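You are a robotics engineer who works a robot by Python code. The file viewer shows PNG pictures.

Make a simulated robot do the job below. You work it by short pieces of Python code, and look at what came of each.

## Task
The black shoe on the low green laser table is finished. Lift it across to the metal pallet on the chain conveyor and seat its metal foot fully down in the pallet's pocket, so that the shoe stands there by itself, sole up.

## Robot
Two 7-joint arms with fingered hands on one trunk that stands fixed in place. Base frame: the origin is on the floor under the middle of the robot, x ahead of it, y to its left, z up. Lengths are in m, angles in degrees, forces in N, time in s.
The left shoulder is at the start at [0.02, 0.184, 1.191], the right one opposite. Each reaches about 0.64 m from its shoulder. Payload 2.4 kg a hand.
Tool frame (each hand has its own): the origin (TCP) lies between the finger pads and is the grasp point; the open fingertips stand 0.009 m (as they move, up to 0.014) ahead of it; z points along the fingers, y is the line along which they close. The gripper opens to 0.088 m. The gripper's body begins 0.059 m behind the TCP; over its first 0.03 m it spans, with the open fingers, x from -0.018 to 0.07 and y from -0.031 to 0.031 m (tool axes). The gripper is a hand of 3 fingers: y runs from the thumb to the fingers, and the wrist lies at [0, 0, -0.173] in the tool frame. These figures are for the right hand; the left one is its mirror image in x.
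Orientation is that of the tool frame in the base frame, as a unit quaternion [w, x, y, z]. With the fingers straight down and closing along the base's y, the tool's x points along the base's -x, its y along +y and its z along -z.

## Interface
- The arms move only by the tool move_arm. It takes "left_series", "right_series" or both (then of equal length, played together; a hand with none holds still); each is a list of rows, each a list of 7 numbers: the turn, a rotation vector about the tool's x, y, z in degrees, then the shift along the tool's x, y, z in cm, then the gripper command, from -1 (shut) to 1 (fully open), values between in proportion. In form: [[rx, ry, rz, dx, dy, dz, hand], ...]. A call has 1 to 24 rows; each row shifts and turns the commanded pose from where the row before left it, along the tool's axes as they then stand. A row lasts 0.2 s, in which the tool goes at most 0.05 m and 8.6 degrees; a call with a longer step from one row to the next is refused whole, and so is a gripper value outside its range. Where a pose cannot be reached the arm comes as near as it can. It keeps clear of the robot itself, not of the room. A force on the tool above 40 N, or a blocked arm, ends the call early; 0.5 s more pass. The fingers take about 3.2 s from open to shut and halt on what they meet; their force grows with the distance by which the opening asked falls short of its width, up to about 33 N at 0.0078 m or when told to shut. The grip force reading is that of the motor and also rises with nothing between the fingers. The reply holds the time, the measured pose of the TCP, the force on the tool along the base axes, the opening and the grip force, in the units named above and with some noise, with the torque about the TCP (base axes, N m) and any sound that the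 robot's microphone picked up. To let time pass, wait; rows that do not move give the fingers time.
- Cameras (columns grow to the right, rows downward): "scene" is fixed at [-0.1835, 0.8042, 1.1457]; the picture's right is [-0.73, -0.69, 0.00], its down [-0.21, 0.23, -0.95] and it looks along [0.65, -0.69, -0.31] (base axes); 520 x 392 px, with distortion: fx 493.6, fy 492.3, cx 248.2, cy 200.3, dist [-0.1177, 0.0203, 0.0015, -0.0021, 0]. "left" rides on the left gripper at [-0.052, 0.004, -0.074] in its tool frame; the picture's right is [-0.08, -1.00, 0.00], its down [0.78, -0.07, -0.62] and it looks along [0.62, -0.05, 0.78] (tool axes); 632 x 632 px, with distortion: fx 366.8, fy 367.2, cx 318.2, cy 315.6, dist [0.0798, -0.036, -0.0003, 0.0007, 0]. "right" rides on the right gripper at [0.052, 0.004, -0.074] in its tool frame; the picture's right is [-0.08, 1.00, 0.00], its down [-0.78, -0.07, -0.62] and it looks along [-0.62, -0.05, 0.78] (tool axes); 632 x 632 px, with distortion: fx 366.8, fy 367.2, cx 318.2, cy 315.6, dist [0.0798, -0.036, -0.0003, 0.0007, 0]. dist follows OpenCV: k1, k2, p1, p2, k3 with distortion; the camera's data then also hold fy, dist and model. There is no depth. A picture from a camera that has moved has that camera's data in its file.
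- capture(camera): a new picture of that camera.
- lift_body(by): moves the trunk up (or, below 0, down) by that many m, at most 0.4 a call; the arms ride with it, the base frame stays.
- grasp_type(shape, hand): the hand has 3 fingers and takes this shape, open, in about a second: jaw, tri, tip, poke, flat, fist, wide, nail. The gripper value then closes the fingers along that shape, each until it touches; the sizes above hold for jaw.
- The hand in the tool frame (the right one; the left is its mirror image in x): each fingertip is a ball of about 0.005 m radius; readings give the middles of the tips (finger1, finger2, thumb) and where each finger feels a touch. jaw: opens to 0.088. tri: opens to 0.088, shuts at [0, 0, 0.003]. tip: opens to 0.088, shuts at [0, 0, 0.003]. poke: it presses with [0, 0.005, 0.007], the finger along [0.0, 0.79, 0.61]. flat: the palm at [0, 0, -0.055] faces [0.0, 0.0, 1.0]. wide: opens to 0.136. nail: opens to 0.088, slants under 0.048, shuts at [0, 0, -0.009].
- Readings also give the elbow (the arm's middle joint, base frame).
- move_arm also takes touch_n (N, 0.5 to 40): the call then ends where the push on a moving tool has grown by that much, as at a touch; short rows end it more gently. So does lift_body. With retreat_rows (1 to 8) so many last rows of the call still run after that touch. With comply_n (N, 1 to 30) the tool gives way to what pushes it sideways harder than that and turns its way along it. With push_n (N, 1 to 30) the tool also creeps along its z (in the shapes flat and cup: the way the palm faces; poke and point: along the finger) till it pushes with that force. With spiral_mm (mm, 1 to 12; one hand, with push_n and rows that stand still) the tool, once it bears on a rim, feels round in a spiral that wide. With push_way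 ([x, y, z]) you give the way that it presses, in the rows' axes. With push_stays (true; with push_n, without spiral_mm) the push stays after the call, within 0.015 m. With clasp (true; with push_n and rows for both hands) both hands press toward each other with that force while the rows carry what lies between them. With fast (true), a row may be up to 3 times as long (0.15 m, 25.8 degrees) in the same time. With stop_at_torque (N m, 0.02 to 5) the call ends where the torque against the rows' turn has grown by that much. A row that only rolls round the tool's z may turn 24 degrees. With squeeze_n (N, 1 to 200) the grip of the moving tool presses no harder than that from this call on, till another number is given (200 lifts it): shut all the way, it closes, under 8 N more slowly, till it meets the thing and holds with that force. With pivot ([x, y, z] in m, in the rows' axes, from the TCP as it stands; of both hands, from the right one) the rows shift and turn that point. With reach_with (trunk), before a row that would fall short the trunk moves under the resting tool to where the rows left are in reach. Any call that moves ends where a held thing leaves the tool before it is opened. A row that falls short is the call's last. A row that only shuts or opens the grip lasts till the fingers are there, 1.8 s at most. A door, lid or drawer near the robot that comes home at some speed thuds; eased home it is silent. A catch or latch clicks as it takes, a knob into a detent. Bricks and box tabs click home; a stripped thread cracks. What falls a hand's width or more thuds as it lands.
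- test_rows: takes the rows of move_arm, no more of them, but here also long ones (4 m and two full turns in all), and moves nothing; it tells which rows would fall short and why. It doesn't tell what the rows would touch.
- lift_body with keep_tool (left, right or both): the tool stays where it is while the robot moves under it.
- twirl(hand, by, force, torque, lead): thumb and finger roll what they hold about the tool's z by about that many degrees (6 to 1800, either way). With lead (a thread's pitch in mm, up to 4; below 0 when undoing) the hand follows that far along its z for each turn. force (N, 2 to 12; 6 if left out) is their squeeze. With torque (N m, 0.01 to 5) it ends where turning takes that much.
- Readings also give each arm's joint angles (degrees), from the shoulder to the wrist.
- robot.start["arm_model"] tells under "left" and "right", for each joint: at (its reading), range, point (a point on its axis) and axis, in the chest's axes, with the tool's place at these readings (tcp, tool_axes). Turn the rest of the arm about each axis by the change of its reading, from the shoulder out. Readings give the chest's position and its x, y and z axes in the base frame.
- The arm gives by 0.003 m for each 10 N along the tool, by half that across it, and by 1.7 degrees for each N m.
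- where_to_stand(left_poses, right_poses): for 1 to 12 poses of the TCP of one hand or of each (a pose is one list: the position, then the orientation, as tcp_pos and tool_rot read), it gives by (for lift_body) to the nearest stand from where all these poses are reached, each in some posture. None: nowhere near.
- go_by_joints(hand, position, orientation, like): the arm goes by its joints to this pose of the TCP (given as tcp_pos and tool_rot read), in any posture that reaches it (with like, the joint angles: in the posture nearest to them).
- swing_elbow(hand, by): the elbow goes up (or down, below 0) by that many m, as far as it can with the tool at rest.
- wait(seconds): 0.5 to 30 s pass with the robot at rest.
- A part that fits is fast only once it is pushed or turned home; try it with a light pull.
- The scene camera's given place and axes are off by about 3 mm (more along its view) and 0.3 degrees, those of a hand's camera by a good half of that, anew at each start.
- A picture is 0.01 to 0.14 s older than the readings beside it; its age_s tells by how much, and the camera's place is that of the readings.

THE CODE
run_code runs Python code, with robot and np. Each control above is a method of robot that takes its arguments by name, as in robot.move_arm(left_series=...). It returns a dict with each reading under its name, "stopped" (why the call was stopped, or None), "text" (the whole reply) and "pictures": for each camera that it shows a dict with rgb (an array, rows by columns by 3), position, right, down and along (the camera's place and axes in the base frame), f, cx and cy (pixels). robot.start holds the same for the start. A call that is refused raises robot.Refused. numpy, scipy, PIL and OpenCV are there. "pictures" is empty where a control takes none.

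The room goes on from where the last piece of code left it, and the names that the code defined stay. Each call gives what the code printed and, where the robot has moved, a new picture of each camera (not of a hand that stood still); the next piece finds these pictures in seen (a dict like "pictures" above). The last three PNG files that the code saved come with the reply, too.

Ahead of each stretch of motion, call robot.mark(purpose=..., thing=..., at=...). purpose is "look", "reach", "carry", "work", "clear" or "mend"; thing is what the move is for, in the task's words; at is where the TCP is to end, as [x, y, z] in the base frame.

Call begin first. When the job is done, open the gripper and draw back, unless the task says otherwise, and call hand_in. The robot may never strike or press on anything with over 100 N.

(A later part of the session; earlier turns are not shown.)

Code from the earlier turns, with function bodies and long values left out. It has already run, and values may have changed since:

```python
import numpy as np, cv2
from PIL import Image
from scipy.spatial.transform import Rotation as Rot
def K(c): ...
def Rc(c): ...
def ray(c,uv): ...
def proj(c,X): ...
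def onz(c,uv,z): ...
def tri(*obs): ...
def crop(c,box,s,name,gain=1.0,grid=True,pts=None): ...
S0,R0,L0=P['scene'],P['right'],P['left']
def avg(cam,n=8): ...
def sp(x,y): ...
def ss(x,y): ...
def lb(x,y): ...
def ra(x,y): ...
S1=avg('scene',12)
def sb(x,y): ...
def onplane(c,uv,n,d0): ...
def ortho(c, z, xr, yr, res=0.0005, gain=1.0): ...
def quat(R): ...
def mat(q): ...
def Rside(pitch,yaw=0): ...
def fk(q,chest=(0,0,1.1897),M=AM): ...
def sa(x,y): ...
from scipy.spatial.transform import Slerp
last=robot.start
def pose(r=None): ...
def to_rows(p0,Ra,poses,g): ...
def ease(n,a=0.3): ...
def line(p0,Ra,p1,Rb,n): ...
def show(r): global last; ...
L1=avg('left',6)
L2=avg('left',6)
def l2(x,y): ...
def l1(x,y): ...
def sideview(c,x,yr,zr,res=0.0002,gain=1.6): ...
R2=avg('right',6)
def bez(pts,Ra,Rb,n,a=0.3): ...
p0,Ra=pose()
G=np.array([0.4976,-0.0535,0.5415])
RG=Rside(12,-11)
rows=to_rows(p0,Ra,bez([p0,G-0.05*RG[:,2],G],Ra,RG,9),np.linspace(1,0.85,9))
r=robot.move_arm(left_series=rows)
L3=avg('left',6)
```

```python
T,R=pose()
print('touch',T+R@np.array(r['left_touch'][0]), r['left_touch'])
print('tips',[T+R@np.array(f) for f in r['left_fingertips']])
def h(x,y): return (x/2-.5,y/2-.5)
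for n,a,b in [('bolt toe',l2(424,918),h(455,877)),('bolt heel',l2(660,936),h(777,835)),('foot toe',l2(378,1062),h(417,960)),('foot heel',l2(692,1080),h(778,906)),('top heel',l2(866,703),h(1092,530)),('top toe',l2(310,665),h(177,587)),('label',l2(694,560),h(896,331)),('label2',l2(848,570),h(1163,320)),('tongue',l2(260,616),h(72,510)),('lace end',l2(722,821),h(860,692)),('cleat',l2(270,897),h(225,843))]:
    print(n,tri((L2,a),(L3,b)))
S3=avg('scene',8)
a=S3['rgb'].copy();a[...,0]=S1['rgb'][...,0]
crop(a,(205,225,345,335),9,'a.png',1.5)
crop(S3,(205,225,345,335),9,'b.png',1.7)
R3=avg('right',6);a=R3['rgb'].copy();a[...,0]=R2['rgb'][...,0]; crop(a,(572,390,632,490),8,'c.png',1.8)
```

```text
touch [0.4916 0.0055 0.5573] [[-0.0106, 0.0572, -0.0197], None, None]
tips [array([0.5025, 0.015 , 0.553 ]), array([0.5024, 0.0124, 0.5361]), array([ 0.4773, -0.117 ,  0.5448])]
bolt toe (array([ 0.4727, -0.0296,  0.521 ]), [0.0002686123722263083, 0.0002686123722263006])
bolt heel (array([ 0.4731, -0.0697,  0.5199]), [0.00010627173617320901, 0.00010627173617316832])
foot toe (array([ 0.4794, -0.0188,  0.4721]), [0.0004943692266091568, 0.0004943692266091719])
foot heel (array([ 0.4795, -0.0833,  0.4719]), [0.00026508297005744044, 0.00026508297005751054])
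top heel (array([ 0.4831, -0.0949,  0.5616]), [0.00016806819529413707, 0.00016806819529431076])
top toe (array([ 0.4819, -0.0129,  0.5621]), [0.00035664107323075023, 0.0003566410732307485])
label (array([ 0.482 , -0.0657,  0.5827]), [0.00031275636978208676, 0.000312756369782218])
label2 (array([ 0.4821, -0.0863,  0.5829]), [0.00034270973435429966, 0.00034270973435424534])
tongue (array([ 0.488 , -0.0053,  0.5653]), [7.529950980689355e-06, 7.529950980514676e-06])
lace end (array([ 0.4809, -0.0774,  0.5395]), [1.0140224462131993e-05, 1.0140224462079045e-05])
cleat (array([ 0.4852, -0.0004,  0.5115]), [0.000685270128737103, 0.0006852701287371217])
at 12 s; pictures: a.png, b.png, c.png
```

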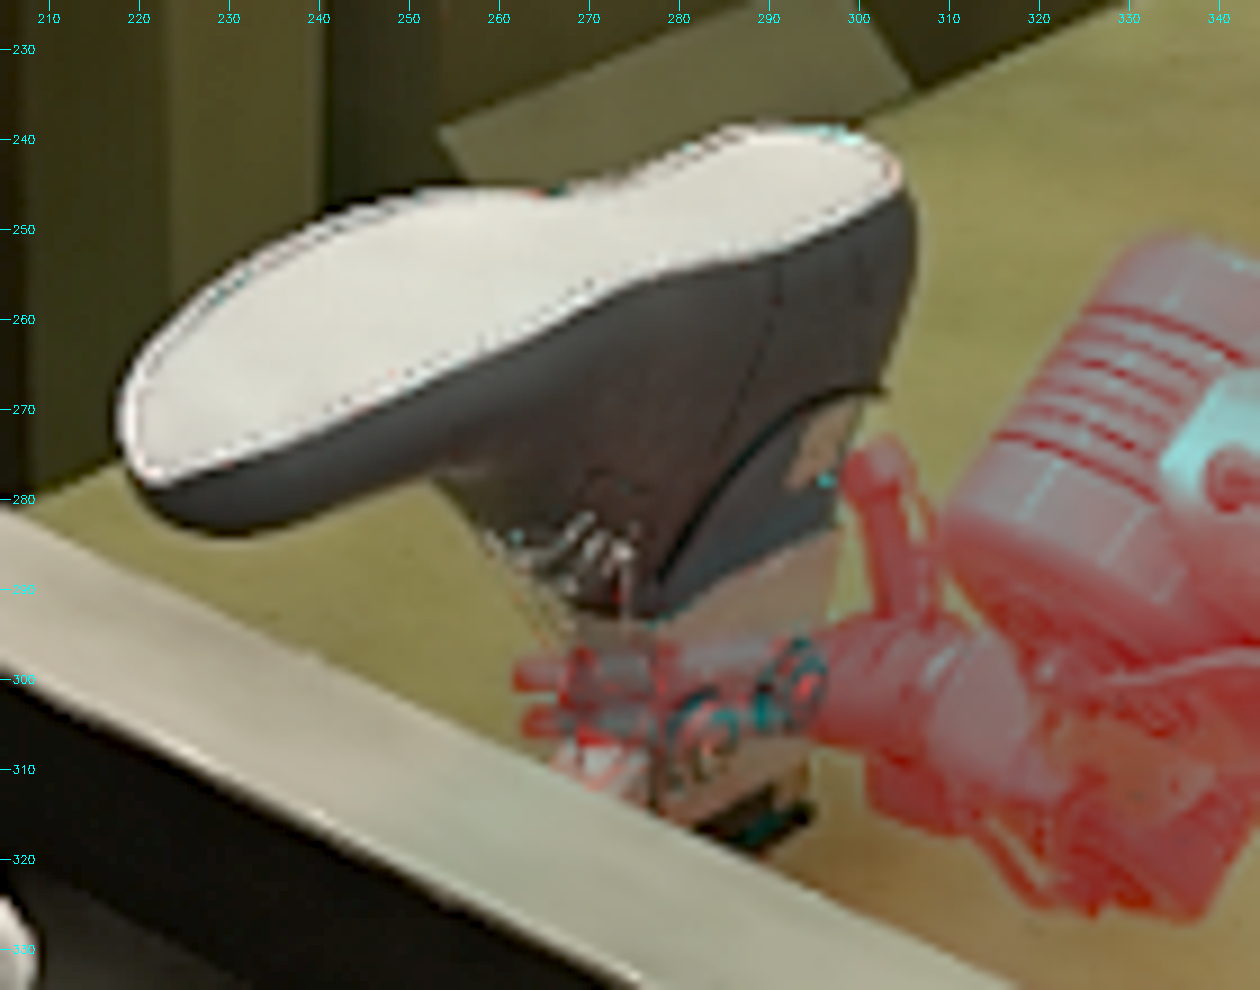

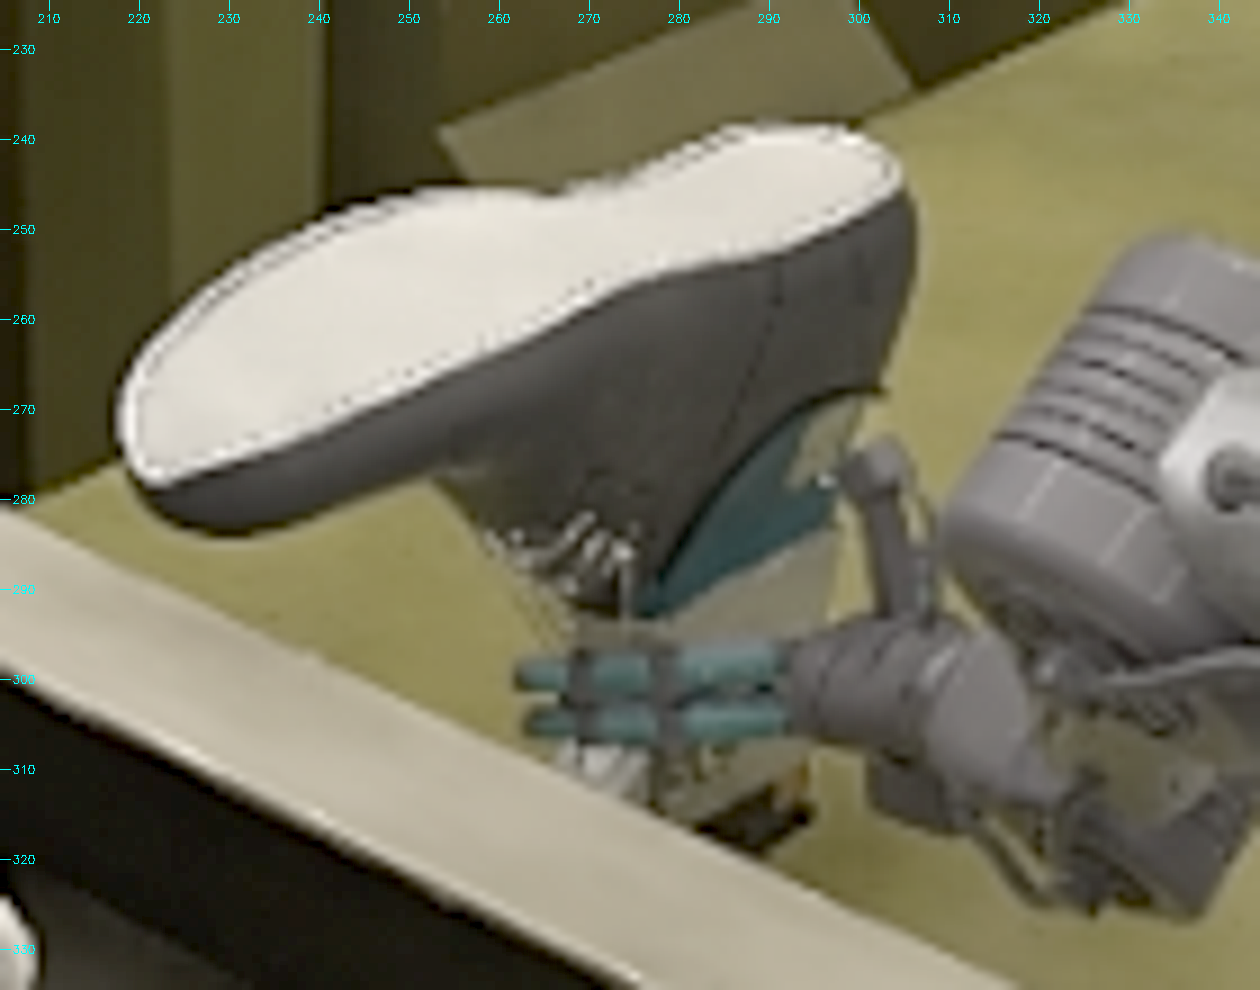

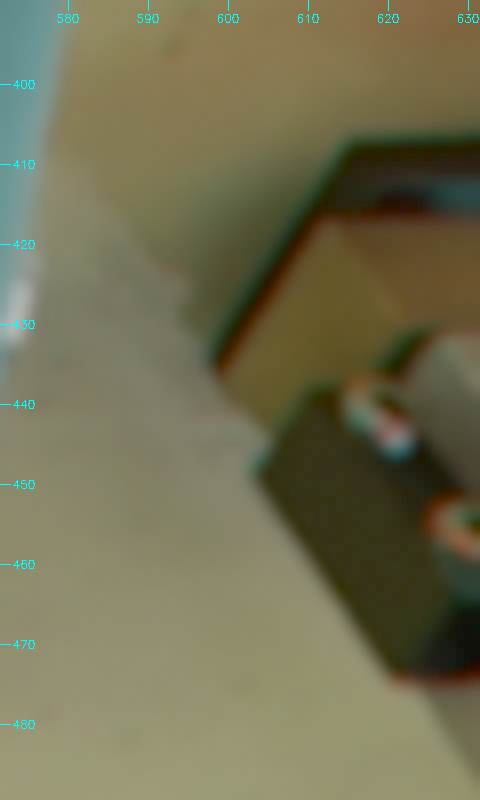

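```python
p0,Ra=pose()
G2=p0+np.array([-0.0015,0.0022,-0.004])
robot.mark(purpose='reach',thing='black shoe',at=[float(x) for x in G2])
rows=to_rows(p0,Ra,line(p0,Ra,G2,Ra,3),[0.82,0.72,0.6])+[[0,0,0,0,0,0,-1]]
r=robot.move_arm(left_series=rows,squeeze_n=6); show(r)
def touches(r):
    T,R=pose(r)
    print('touch',[None if t is None else T+R@np.array(t) for t in (r.get('left_touch') or [])])
    print('tips',[T+R@np.array(f) for f in r['left_fingertips']])
touches(r)
L4=avg('left',4)
crop(L4,(0,0,632,632),2,'a.png',1.6)
```

```text
stopped: None
time_s: 14.0
left_tcp_pos: [0.4966, -0.0496, 0.5377]
left_tool_rot: [0.627, 0.072, 0.773, -0.06]
left_contact_force: [-2.0, 2.0, -0.1]
left_torque: [-0.14, -0.03, 0.06]
left_gripper_width: 0.0956
left_grip_force: 6.3
left_shape: wide
left_fingertips: [[-0.008, 0.0589, -0.0024], [0.0076, 0.0498, 0.0018], [-0.0003, -0.0497, 0.002]]
left_touch: [[-0.0099, 0.0505, -0.0166], -, [-0.0012, -0.0454, -0.0046]]
left_joint angles: [80.1, -13.3, 36.3, 57.5, 4.1, 57.4, 49.8]
left_elbow: [0.2411, 0.1142, 0.7282]
left joints allow a turn about the tool's z of: [230.0, -190.0]
trunk travel left (down, up): [-0.004, 0.826]
chest position: [-0.0008, 0.0004, 0.7907]
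chest axes: [[1.0, 0.0, -0.0002], [0.0, 1.0, -0.0001], [0.0002, 0.0001, 1.0]]
touch [array([0.4921, 0.0027, 0.5507]), None, array([ 0.4839, -0.0934,  0.5399])]
tips [array([0.5069, 0.0084, 0.5459]), array([ 0.5061, -0.0007,  0.5298]), array([ 0.4893, -0.0988,  0.5377])]
at 14 s; pictures: scene, left, a.png
```

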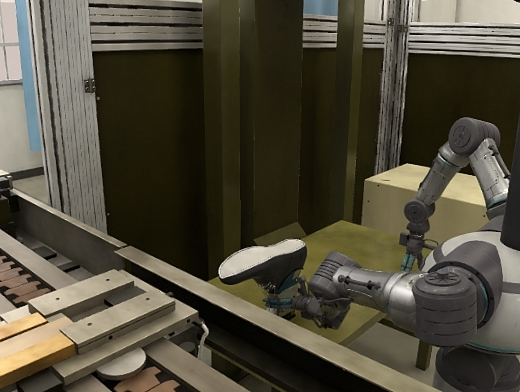

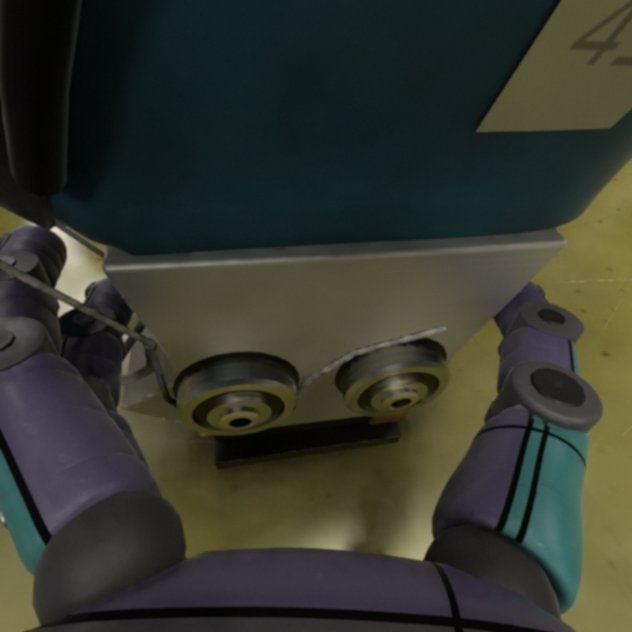

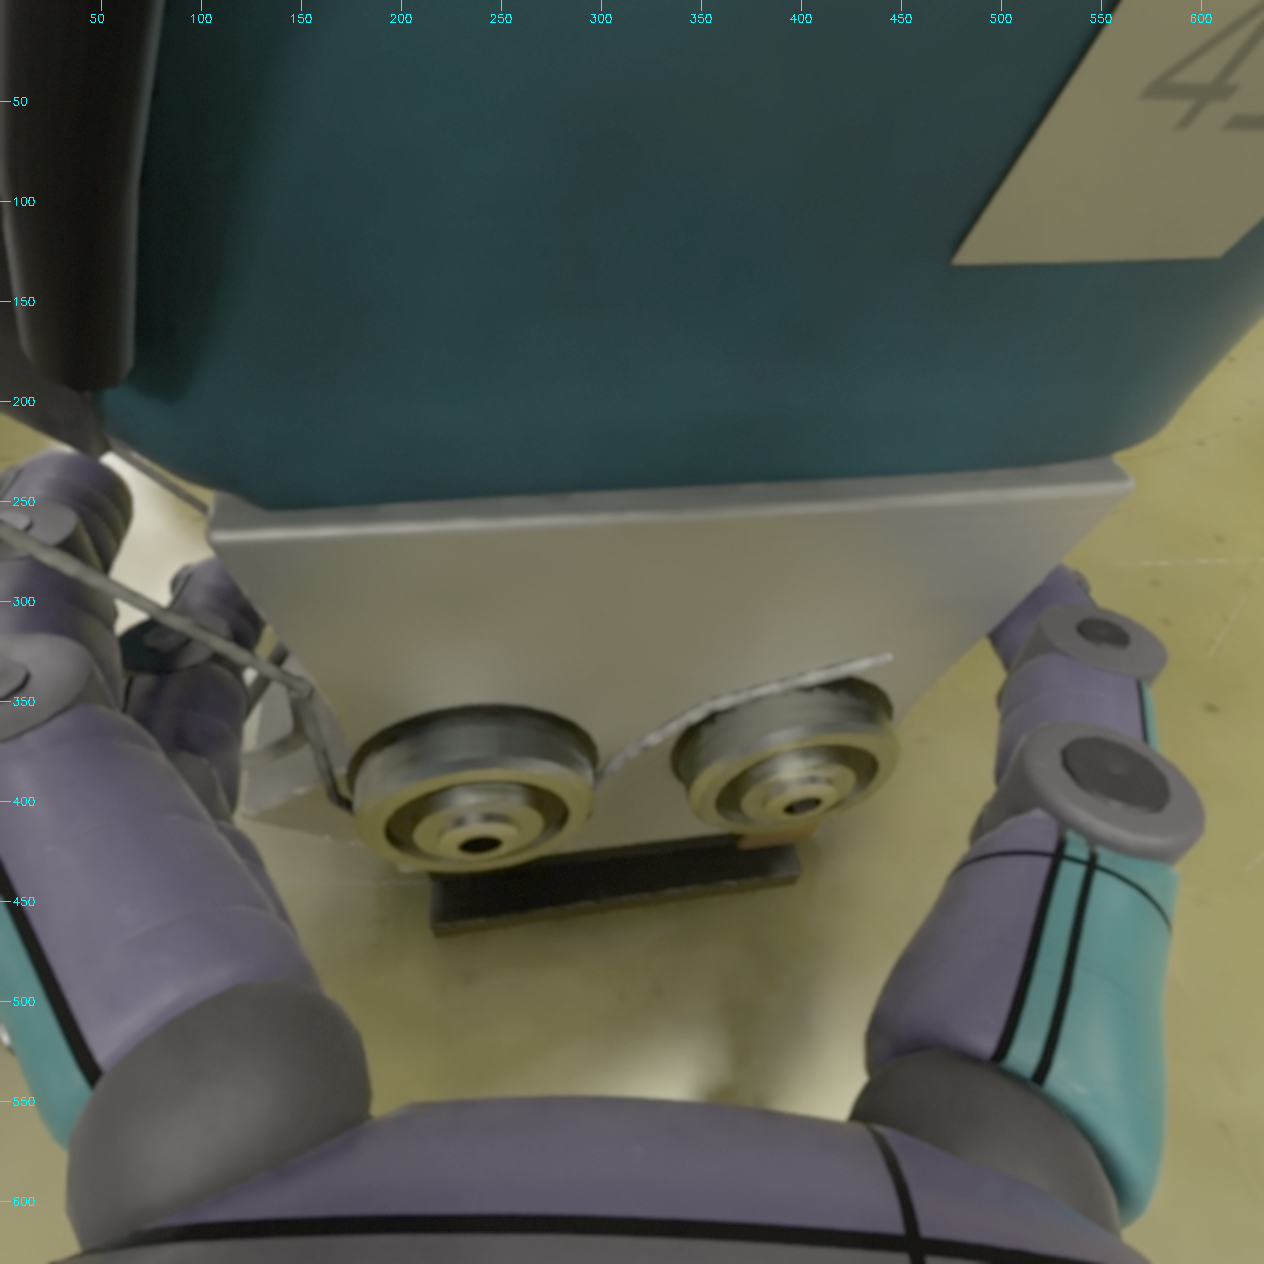

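```python
r=robot.move_arm(left_series=[[0,0,0,0,0,0,-1]]*3,squeeze_n=200); show(r); touches(r)
L5=avg('left',4)
crop(L5,(0,0,632,632),2,'a.png',1.6)
```

```text
stopped: None
time_s: 15.1
left_tcp_pos: [0.4962, -0.0501, 0.5375]
left_tool_rot: [0.626, 0.07, 0.774, -0.063]
left_contact_force: [-3.3, 2.7, -0.1]
left_mean force: [-3.03, 2.35, 0.09]
left_torque: [-0.38, 0.04, 0.08]
left_gripper_width: 0.0894
left_grip_force: 17.2
left_shape: wide
left_fingertips: [[-0.008, 0.0549, 0.0001], [0.0083, 0.0436, 0.0052], [-0.0004, -0.0468, 0.003]]
left_touch: [[-0.0091, 0.0509, -0.0105], [0.0059, 0.0405, -0.0047], [0.0009, -0.0425, -0.0011]]
left_joint angles: [80.0, -13.3, 36.4, 57.6, 3.9, 57.4, 50.3]
left_elbow: [0.2429, 0.1156, 0.7274]
left joints allow a turn about the tool's z of: [230.0, -190.0]
trunk travel left (down, up): [-0.004, 0.826]
chest position: [-0.0008, 0.0004, 0.7907]
chest axes: [[1.0, 0.0, -0.0002], [0.0, 1.0, -0.0001], [0.0002, 0.0001, 1.0]]
touch [array([0.4975, 0.0016, 0.5481]), array([ 0.4981, -0.0093,  0.5323]), array([ 0.487 , -0.0916,  0.5373])]
tips [array([0.5082, 0.0036, 0.5448]), array([ 0.5076, -0.008 ,  0.5279]), array([ 0.4904, -0.0966,  0.5377])]
at 15 s; pictures: scene, left, a.png
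```

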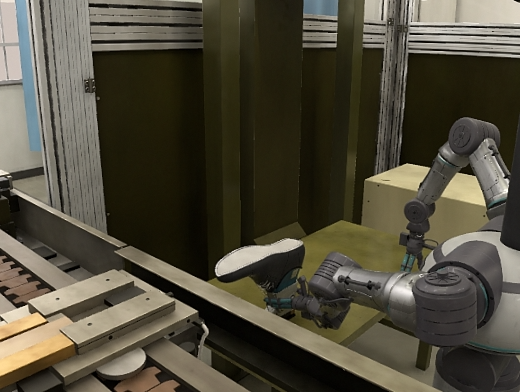

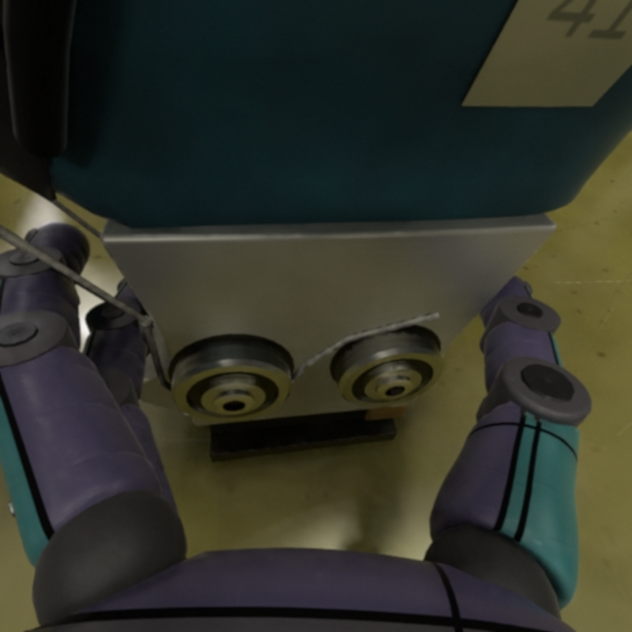

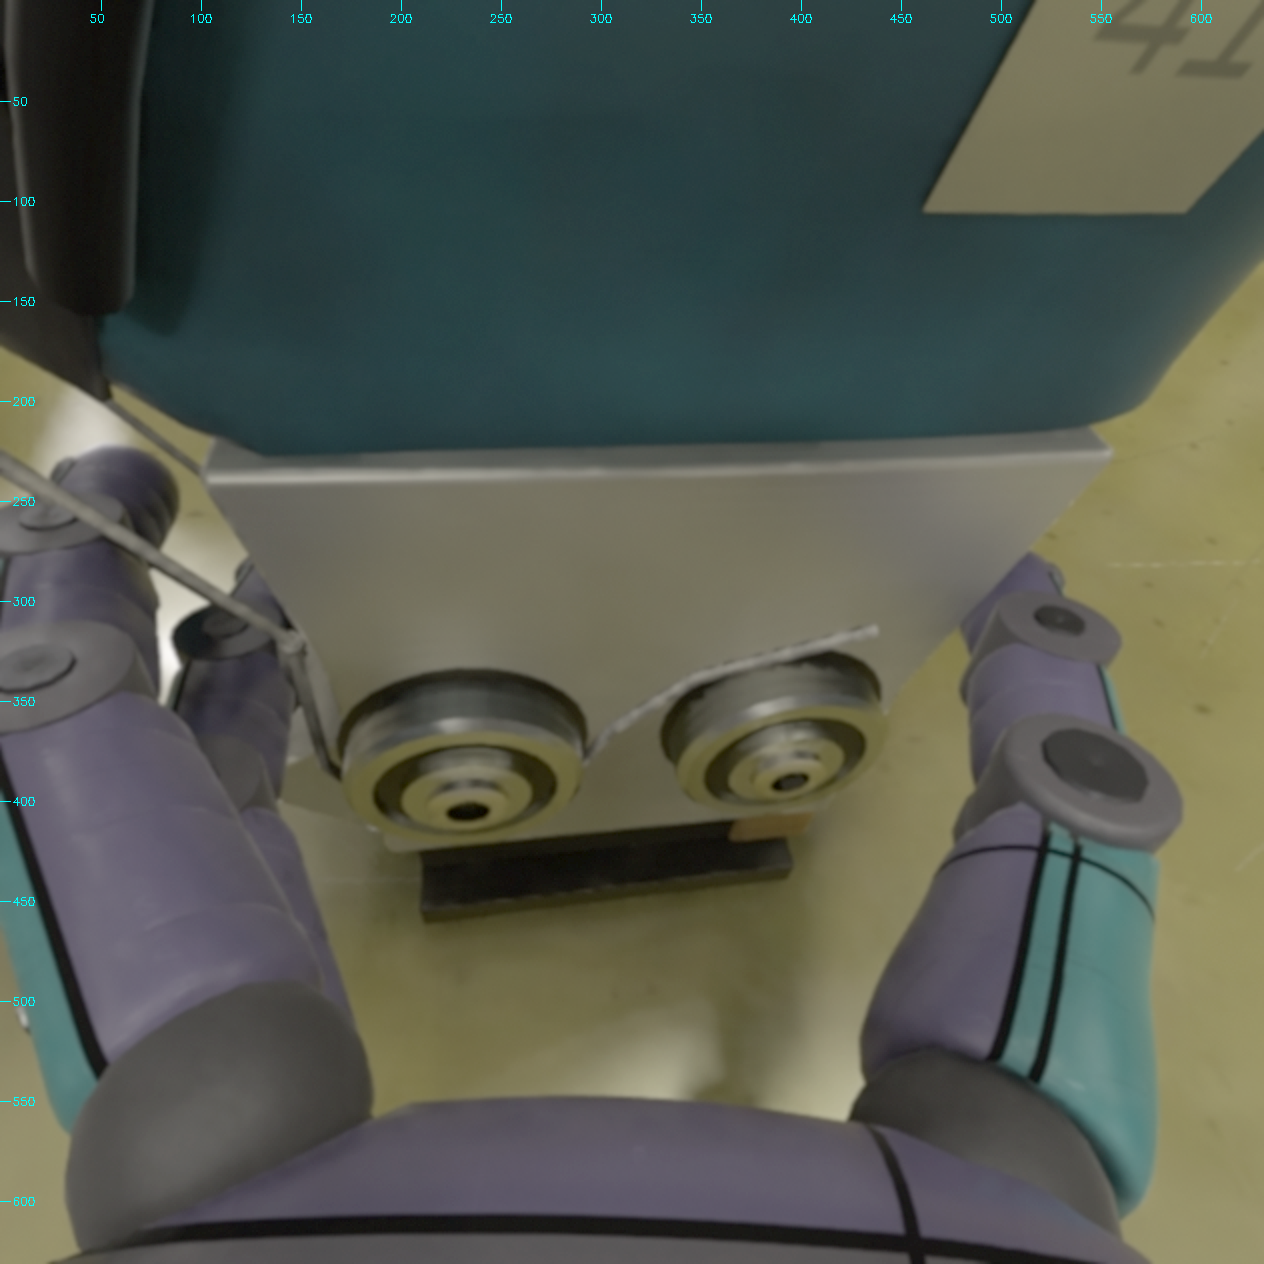

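```python
from scipy.optimize import least_squares
names=['bolt toe','bolt heel','foot toe','foot heel','top heel','top toe','label','label2','tongue','lace end']
o2=[l2(424,918),l2(660,936),l2(378,1062),l2(692,1080),l2(866,703),l2(310,665),l2(694,560),l2(848,570),l2(260,616),l2(722,821)]
o3=[h(455,877),h(777,835),h(417,960),h(778,906),h(1092,530),h(177,587),h(896,331),h(1163,320),h(72,510),h(860,692)]
o4=[h(480,844),h(803,806),h(434,936),h(798,883),h(1133,484),h(208,537),h(951,264),h(1221,257),h(102,457),h(890,657)]
o5=[h(467,811),h(790,782),h(423,922),h(789,877),h(1111,454),h(203,475),h(923,211),h(1186,213),h(104,400),h(877,631)]
M=np.array([tri((L2,a),(L3,b),(L4,c))[0] for a,b,c in zip(o2,o3,o4)])
for n,m in zip(names,M): print(n,m)
C0=np.array([0.4995,-0.051,0.472])
def shoepose(c,obs,idx=None,x0=None):
    idx=list(range(len(M))) if idx is None else idx
    f=lambda x:(proj(c,(M[idx]-C0)@Rot.from_rotvec(x[:3]).as_matrix().T+x[3:])-np.array(obs)).ravel()
    s=least_squares(f,np.r_[0,0,0,C0 if x0 is None else x0]); return np.degrees(s.x[:3]),s.x[3:],np.sqrt(np.mean(s.fun**2))
for c,o in [(L2,o2),(L3,o3),(L4,o4),(L5,o5)]: print(shoepose(c,o))
rv,t,_=shoepose(L5,o5);Rs=Rot.from_rotvec(np.radians(rv)).as_matrix();T,R=pose()
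print('touch in shoe frame',[Rs.T@(T+R@np.array(x)-t)+C0 for x in last['left_touch']])
print('tips in shoe frame',[Rs.T@(T+R@np.array(x)-t)+C0 for x in last['left_fingertips']])
crop(L2,(110,90,280,340),5,'a.png',1.7)
crop(L3,(0,230,220,470),5,'b.png',1.7)
print('knot',tri((L2,l2(322,770)),(L3,h(275,722)),(L4,h(300,688))))
for p in [h(0,590),h(120,650),h(200,688)]:
    o,d=ray(L3,p); print([ (onplane(L3,p,[1,0,0],x).round(4),proj(L2,onplane(L3,p,[1,0,0],x))[0].round()) for x in (0.482,0.486,0.49)])
```

```text
bolt toe [ 0.4734 -0.0291  0.5203]
bolt heel [ 0.4736 -0.0697  0.5194]
foot toe [ 0.48   -0.0183  0.4713]
foot heel [ 0.4799 -0.0835  0.4715]
top heel [ 0.4836 -0.0951  0.5617]
top toe [ 0.4819 -0.0125  0.5626]
label [ 0.4824 -0.0656  0.5831]
label2 [ 0.4824 -0.0863  0.5833]
tongue [ 0.4876 -0.0053  0.566 ]
lace end [ 0.4816 -0.0777  0.5391]
(array([-0.1311, -0.2365,  0.0044]), array([ 0.5006, -0.0515,  0.471 ]), np.float64(0.3972715425469291))
(array([ 0.141 ,  0.2172, -0.0108]), array([ 0.4991, -0.051 ,  0.4717]), np.float64(0.5601564587829446))
(array([-0.0468,  0.1049, -0.0204]), array([ 0.4994, -0.0505,  0.4729]), np.float64(0.563009876339089))
(array([ 0.0125,  2.1683, -1.0393]), array([ 0.5004, -0.0508,  0.4731]), np.float64(0.9022727847396765))
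touch in shoe frame [array([0.4929, 0.0013, 0.5468]), array([ 0.4942, -0.0095,  0.531 ]), array([ 0.4845, -0.0921,  0.5356])]
tips in shoe frame [array([0.5037, 0.0035, 0.5438]), array([ 0.5039, -0.0081,  0.5269]), array([ 0.4879, -0.097 ,  0.5362])]
knot (array([ 0.4824, -0.0134,  0.5424]), [0.00033240941396939157, 0.0007481793700674567, 0.0004198118777403877])
[(array([ 0.482 , -0.0012,  0.563 ]), array([204., 216.])), (array([0.486, 0.002, 0.559]), array([200., 219.])), (array([0.49  , 0.0052, 0.5551]), array([196., 221.]))]
[(array([ 0.482 , -0.0059,  0.5553]), array([218., 233.])), (array([ 0.486 , -0.0031,  0.5506]), array([215., 236.])), (array([ 0.49  , -0.0003,  0.5459]), array([211., 239.]))]
[(array([ 0.482 , -0.0098,  0.5492]), array([228., 245.])), (array([ 0.486 , -0.0074,  0.544 ]), array([225., 248.])), (array([ 0.49  , -0.0049,  0.5388]), array([223., 252.]))]
at 15 s; pictures: a.png, b.png
```

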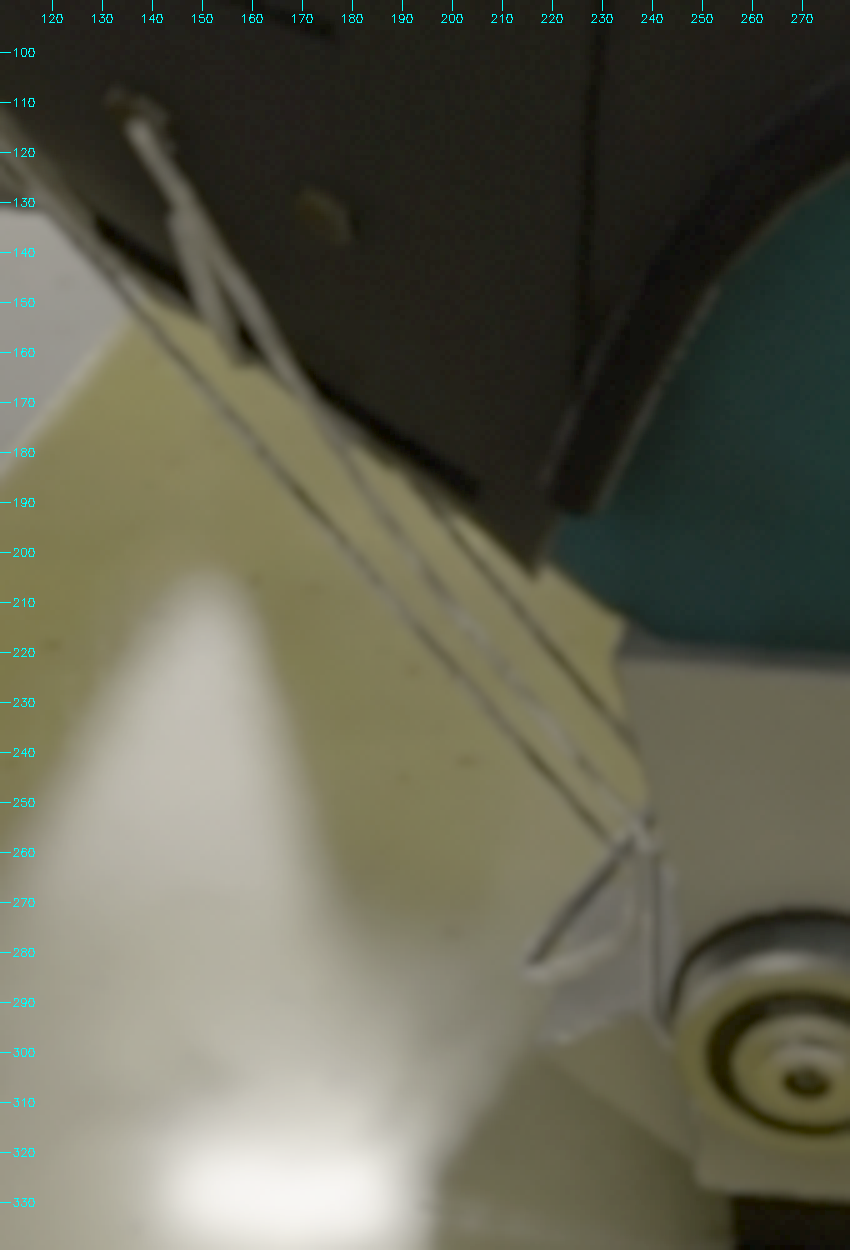

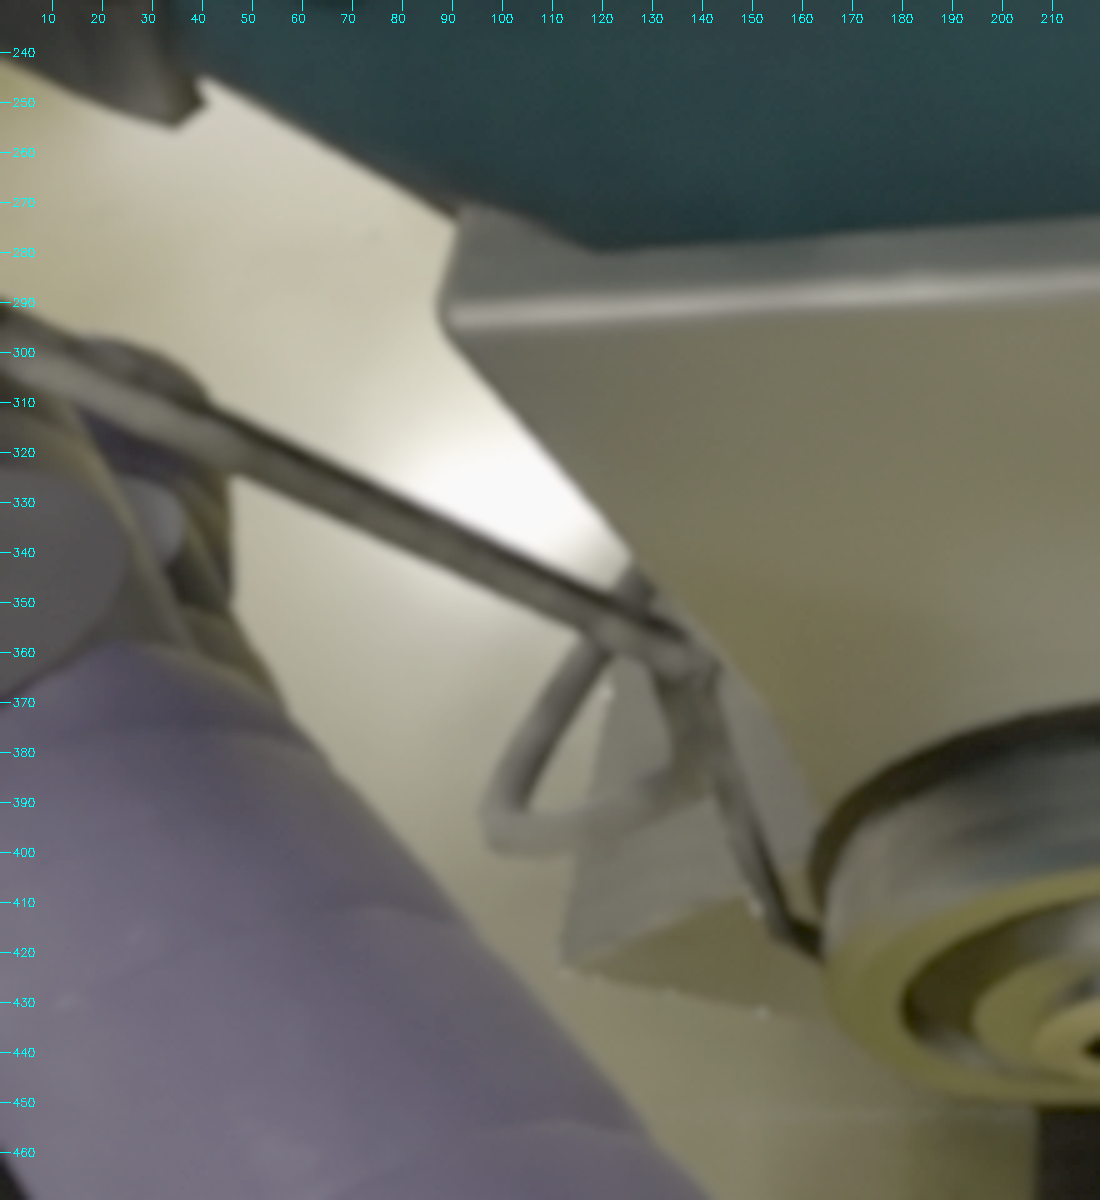

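```python
p0,Ra=pose()
for pitch,yaw in [(10,-3),(12,-5),(13,-5),(15,-5),(13,-7)]:
    G3=np.array([0.4975,-0.050,0.5275]);RG3=Rside(pitch,yaw)
    rows=to_rows(p0,Ra,line(p0,Ra,G3,RG3,4),0.6)
    print(pitch,yaw,np.linalg.norm(G3-0.173*RG3[:,2]-[0.019,0.1847,0.791]),robot.test_rows(left_series=rows)['text'])
```

```text
10 -3 0.44784837514789966 every row is in reach
left fingertips at the last pose, as now bent (base frame): [[0.502, 0.005, 0.536], [0.504, -0.006, 0.519], [0.499, -0.097, 0.527]]
12 -5 0.44294728383036436 every row is in reach
left fingertips at the last pose, as now bent (base frame): [[0.505, 0.005, 0.536], [0.505, -0.006, 0.519], [0.498, -0.097, 0.527]]
13 -5 0.441925976860457 every row is in reach
left fingertips at the last pose, as now bent (base frame): [[0.505, 0.005, 0.536], [0.505, -0.006, 0.519], [0.497, -0.097, 0.527]]
15 -5 0.44007189399792934 every row is in reach
left fingertips at the last pose, as now bent (base frame): [[0.505, 0.005, 0.536], [0.505, -0.006, 0.519], [0.498, -0.097, 0.526]]
13 -7 0.4394774558897768 every row is in reach
left fingertips at the last pose, as now bent (base frame): [[0.507, 0.004, 0.536], [0.506, -0.006, 0.519], [0.496, -0.097, 0.527]]
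at 15 s; pictures: scene
```

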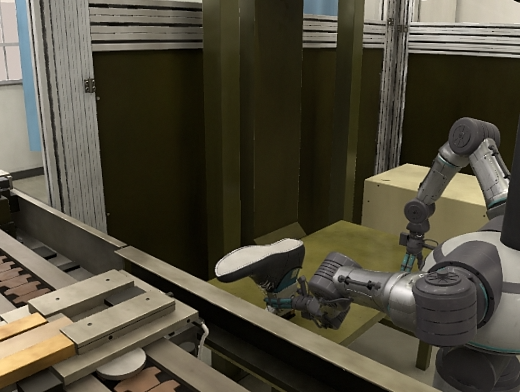

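```python
p0,Ra=pose()
G3=np.array([0.4975,-0.0505,0.5275]);RG3=Rside(9,-4.5)
mv=to_rows(p0,Ra,line(p0,Ra,G3,RG3,4),[0.64,0.64,0.6,0.52])
rows=[[0,0,0,0,0,0,0.6]]+mv
print(robot.test_rows(left_series=rows)['text'])
robot.mark(purpose='mend',thing='black shoe',at=[float(x) for x in G3])
r=robot.move_arm(left_series=rows); show(r); touches(r)
L6=avg('left',4)
crop(L6,(0,0,632,632),2,'a.png',1.6)
```

```text
every row is in reach
left fingertips at the last pose, as now bent (base frame): [[0.504, 0.004, 0.536], [0.505, -0.007, 0.52], [0.498, -0.097, 0.527]]
stopped: None
time_s: 18.0
left_tcp_pos: [0.4988, -0.052, 0.5276]
left_tool_rot: [0.651, 0.034, 0.758, -0.023]
left_contact_force: [0.0, 0.4, 0.0]
left_torque: [0.04, 0.01, -0.03]
left_gripper_width: 0.0996
left_grip_force: 0.1
left_shape: wide
left_fingertips: [[-0.0083, 0.0534, 0.001], [0.0079, 0.0548, 0.0004], [-0.0007, -0.0499, 0.0016]]
left_touch: [-, [0.0111, 0.0511, -0.0022], -]
left_joint angles: [71.9, -18.6, 35.8, 43.7, 6.7, 59.6, 46.9]
left_elbow: [0.2245, 0.0934, 0.7002]
left joints allow a turn about the tool's z of: [220.0, -150.0]
trunk travel left (down, up): [-0.004, 0.826]
chest position: [0.0005, 0.0003, 0.7902]
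chest axes: [[1.0, 0.0001, -0.0002], [-0.0001, 1.0, 0.0], [0.0002, 0.0, 1.0]]
touch [None, array([ 0.4991, -0.0007,  0.5174]), None]
tips [array([0.5054, 0.001 , 0.5362]), array([0.5025, 0.0028, 0.5202]), array([ 0.4964, -0.1019,  0.5276])]
at 18 s; pictures: scene, left, a.png
```

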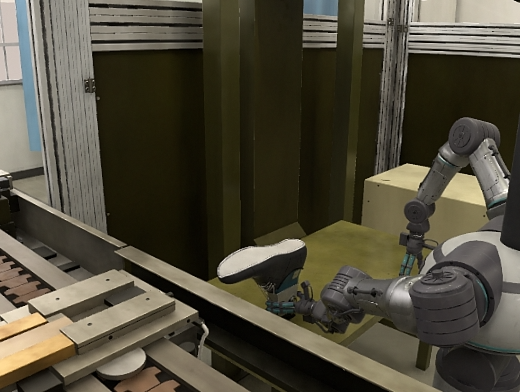

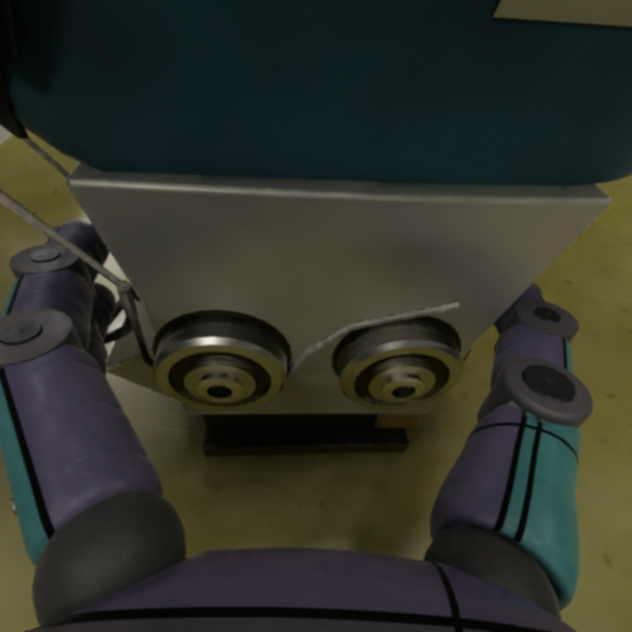

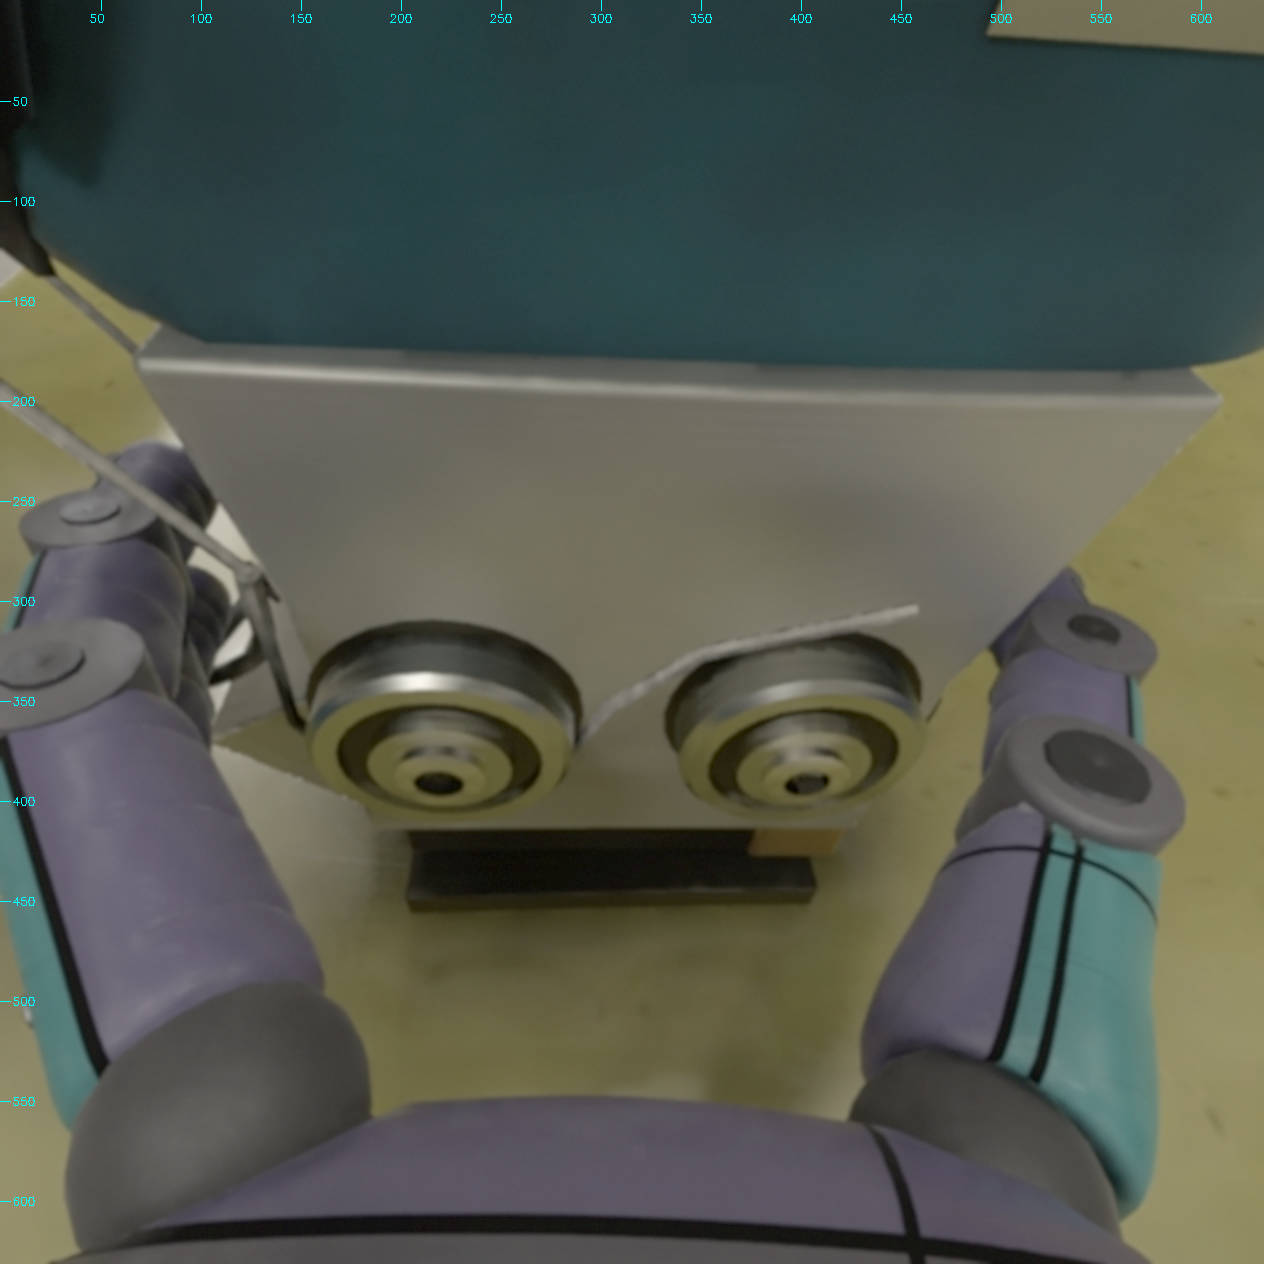

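```python
o6=[h(438,784),h(806,784),h(410,910),h(811,902),h(1221,400),h(137,362),h(987,35),h(50,274),h(917,609)]
idx6=[0,1,2,3,4,5,6,8,9]
print(shoepose(L6,o6,idx6))
p0,Ra=pose()
G4=p0+np.array([-0.0005,0.0042,0.0018])
robot.mark(purpose='reach',thing='black shoe',at=[float(x) for x in G4])
rows=to_rows(p0,Ra,[(p0+(G4-p0)*.6,Ra),(G4,Ra)],0.52)+[[0,0,0,0,0,0,-1]]*3
r=robot.move_arm(left_series=rows); show(r); touches(r)
L7=avg('left',4)
crop(L7,(0,0,632,632),2,'a.png',1.6)
```

```text
(array([-0.2648,  0.3616, -1.1847]), array([ 0.4998, -0.0526,  0.4713]), np.float64(2.3898202954186467))
stopped: None
time_s: 20.8
left_tcp_pos: [0.497, -0.0478, 0.5296]
left_tool_rot: [0.651, 0.034, 0.758, -0.022]
left_contact_force: [-2.8, -0.3, 1.2]
left_mean force: [-4.0, -0.98, 2.07]
left_torque: [0.1, -0.05, 0.04]
left_gripper_width: 0.0812
left_grip_force: 33.2
left_shape: wide
left_fingertips: [[-0.0088, 0.0439, 0.0041], [0.0083, 0.0433, 0.0042], [0.0, -0.0481, 0.0028]]
left_touch: [[-0.0091, 0.0441, -0.0071], [0.0103, 0.0441, 0.0006], [0.0002, -0.0441, -0.0076]]
left_joint angles: [73.1, -17.6, 35.9, 46.4, 6.6, 60.9, 47.3]
left_elbow: [0.2287, 0.0961, 0.7058]
left joints allow a turn about the tool's z of: [220.0, -160.0]
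trunk travel left (down, up): [-0.004, 0.826]
chest position: [0.0004, 0.0002, 0.7901]
chest axes: [[1.0, 0.0, 0.0], [0.0, 1.0, 0.0002], [0.0, -0.0002, 1.0]]
touch [array([ 0.4949, -0.0035,  0.5402]), array([ 0.4996, -0.0037,  0.5198]), array([ 0.4859, -0.0912,  0.5301])]
tips [array([ 0.5059, -0.0046,  0.5382]), array([ 0.5034, -0.0048,  0.5212]), array([ 0.4959, -0.096 ,  0.5287])]
at 21 s; pictures: scene, left, a.png
```

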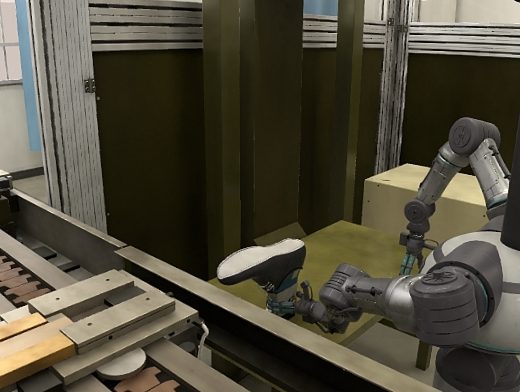

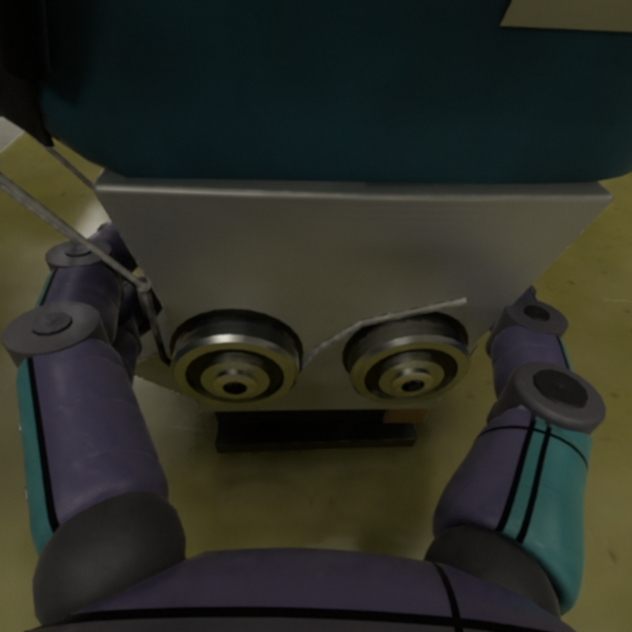

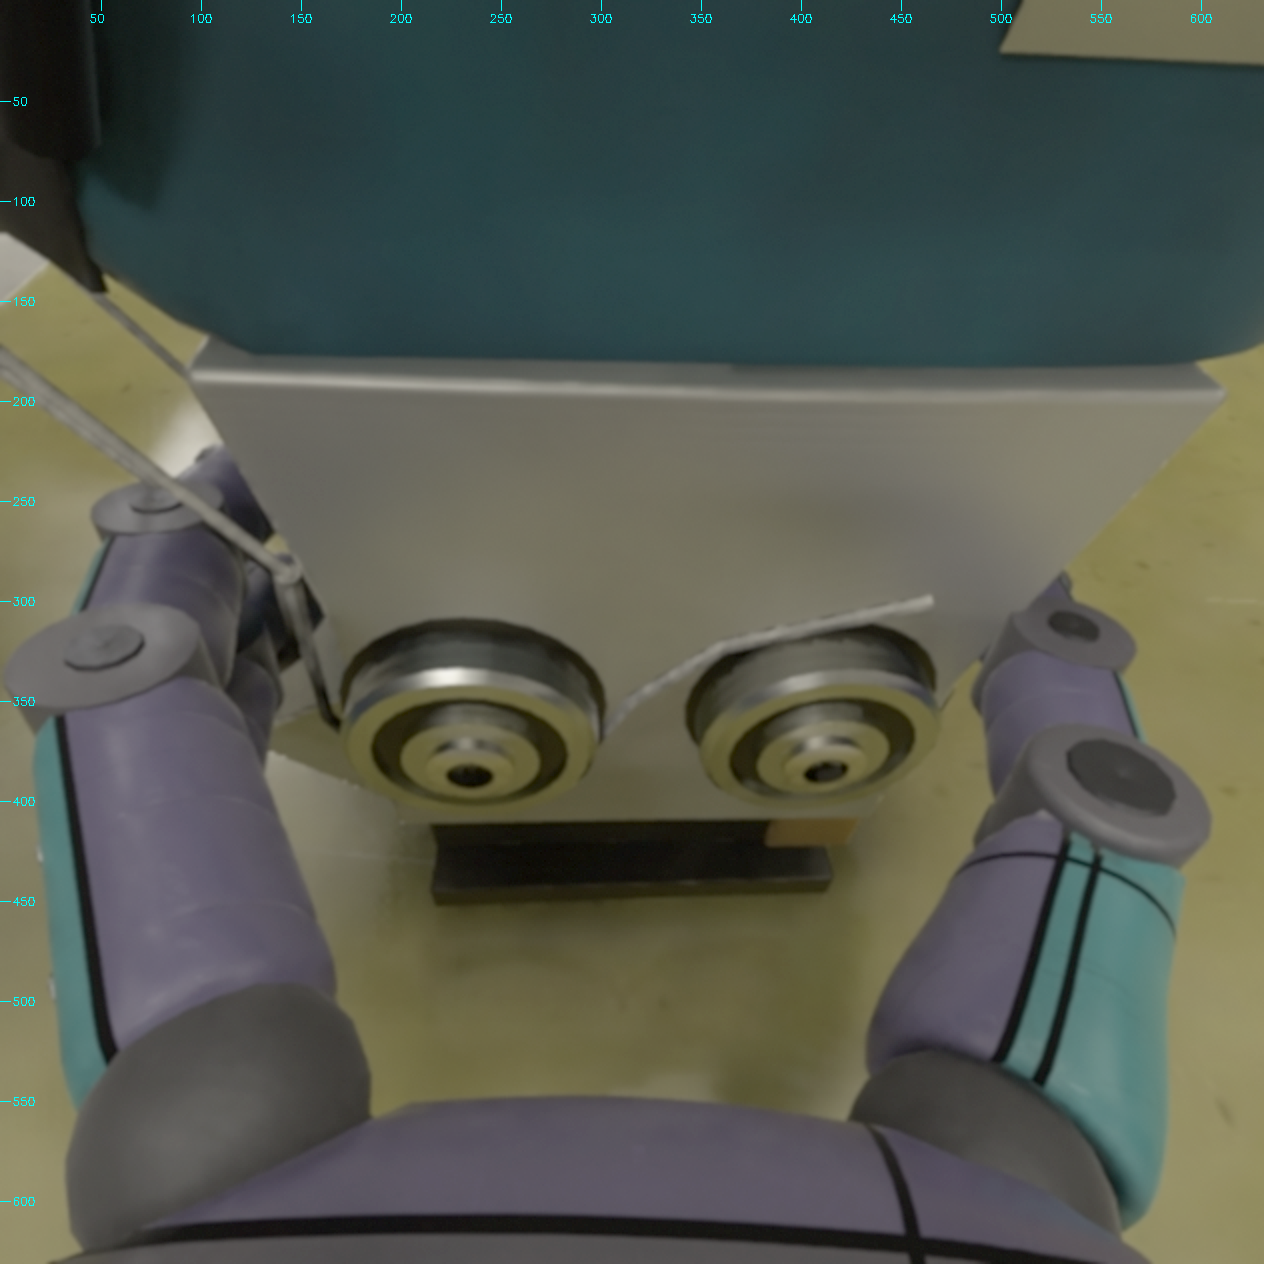

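```python
o7=[h(470,775),h(825,771),h(436,905),h(826,891),h(1226,394),h(190,372),h(1000,52),h(101,291),h(932,600)]
print(shoepose(L7,o7,idx6))
r7=last
p0,Ra=pose()
t=p0+[0,0,0.012]
robot.mark(purpose='carry',thing='black shoe',at=[float(x) for x in t])
r=robot.move_arm(left_series=to_rows(p0,Ra,line(p0,Ra,t,Ra,3),-1)); show(r); touches(r)
L8=avg('left',4)
a=L8['rgb'].copy();a[...,0]=L7['rgb'][...,0]
crop(a,(0,0,632,632),2,'a.png',1.6)
```

```text
(array([-0.8455,  0.3308, -0.3606]), array([ 0.5023, -0.0521,  0.4724]), np.float64(1.9064862730448462))
stopped: None
time_s: 21.9
left_tcp_pos: [0.4984, -0.0463, 0.5384]
left_tool_rot: [0.647, 0.032, 0.761, -0.025]
left_contact_force: [-0.4, -4.3, -2.7]
left_torque: [0.48, -0.04, -0.28]
left_gripper_width: 0.0776
left_grip_force: 32.6
left_shape: wide
left_fingertips: [[-0.008, 0.032, 0.0058], [0.0075, 0.0446, 0.002], [0.0007, -0.0447, 0.0044]]
left_touch: [-, [0.0086, 0.0419, 0.0028], [-0.0001, -0.0402, 0.0049]]
left_joint angles: [76.7, -16.2, 37.0, 51.7, 7.6, 62.2, 47.1]
left_elbow: [0.2353, 0.1064, 0.7171]
left joints allow a turn about the tool's z of: [230.0, -170.0]
trunk travel left (down, up): [-0.004, 0.826]
chest position: [0.0011, -0.0011, 0.7914]
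chest axes: [[1.0, 0.0, -0.001], [0.0, 1.0, 0.0001], [0.001, -0.0001, 1.0]]
touch [None, array([ 0.5032, -0.0046,  0.5296]), array([ 0.5   , -0.0868,  0.5376])]
tips [array([ 0.508 , -0.015 ,  0.5455]), array([ 0.5028, -0.0019,  0.5308]), array([ 0.499 , -0.0912,  0.5369])]
at 22 s; pictures: scene, left, a.png
```

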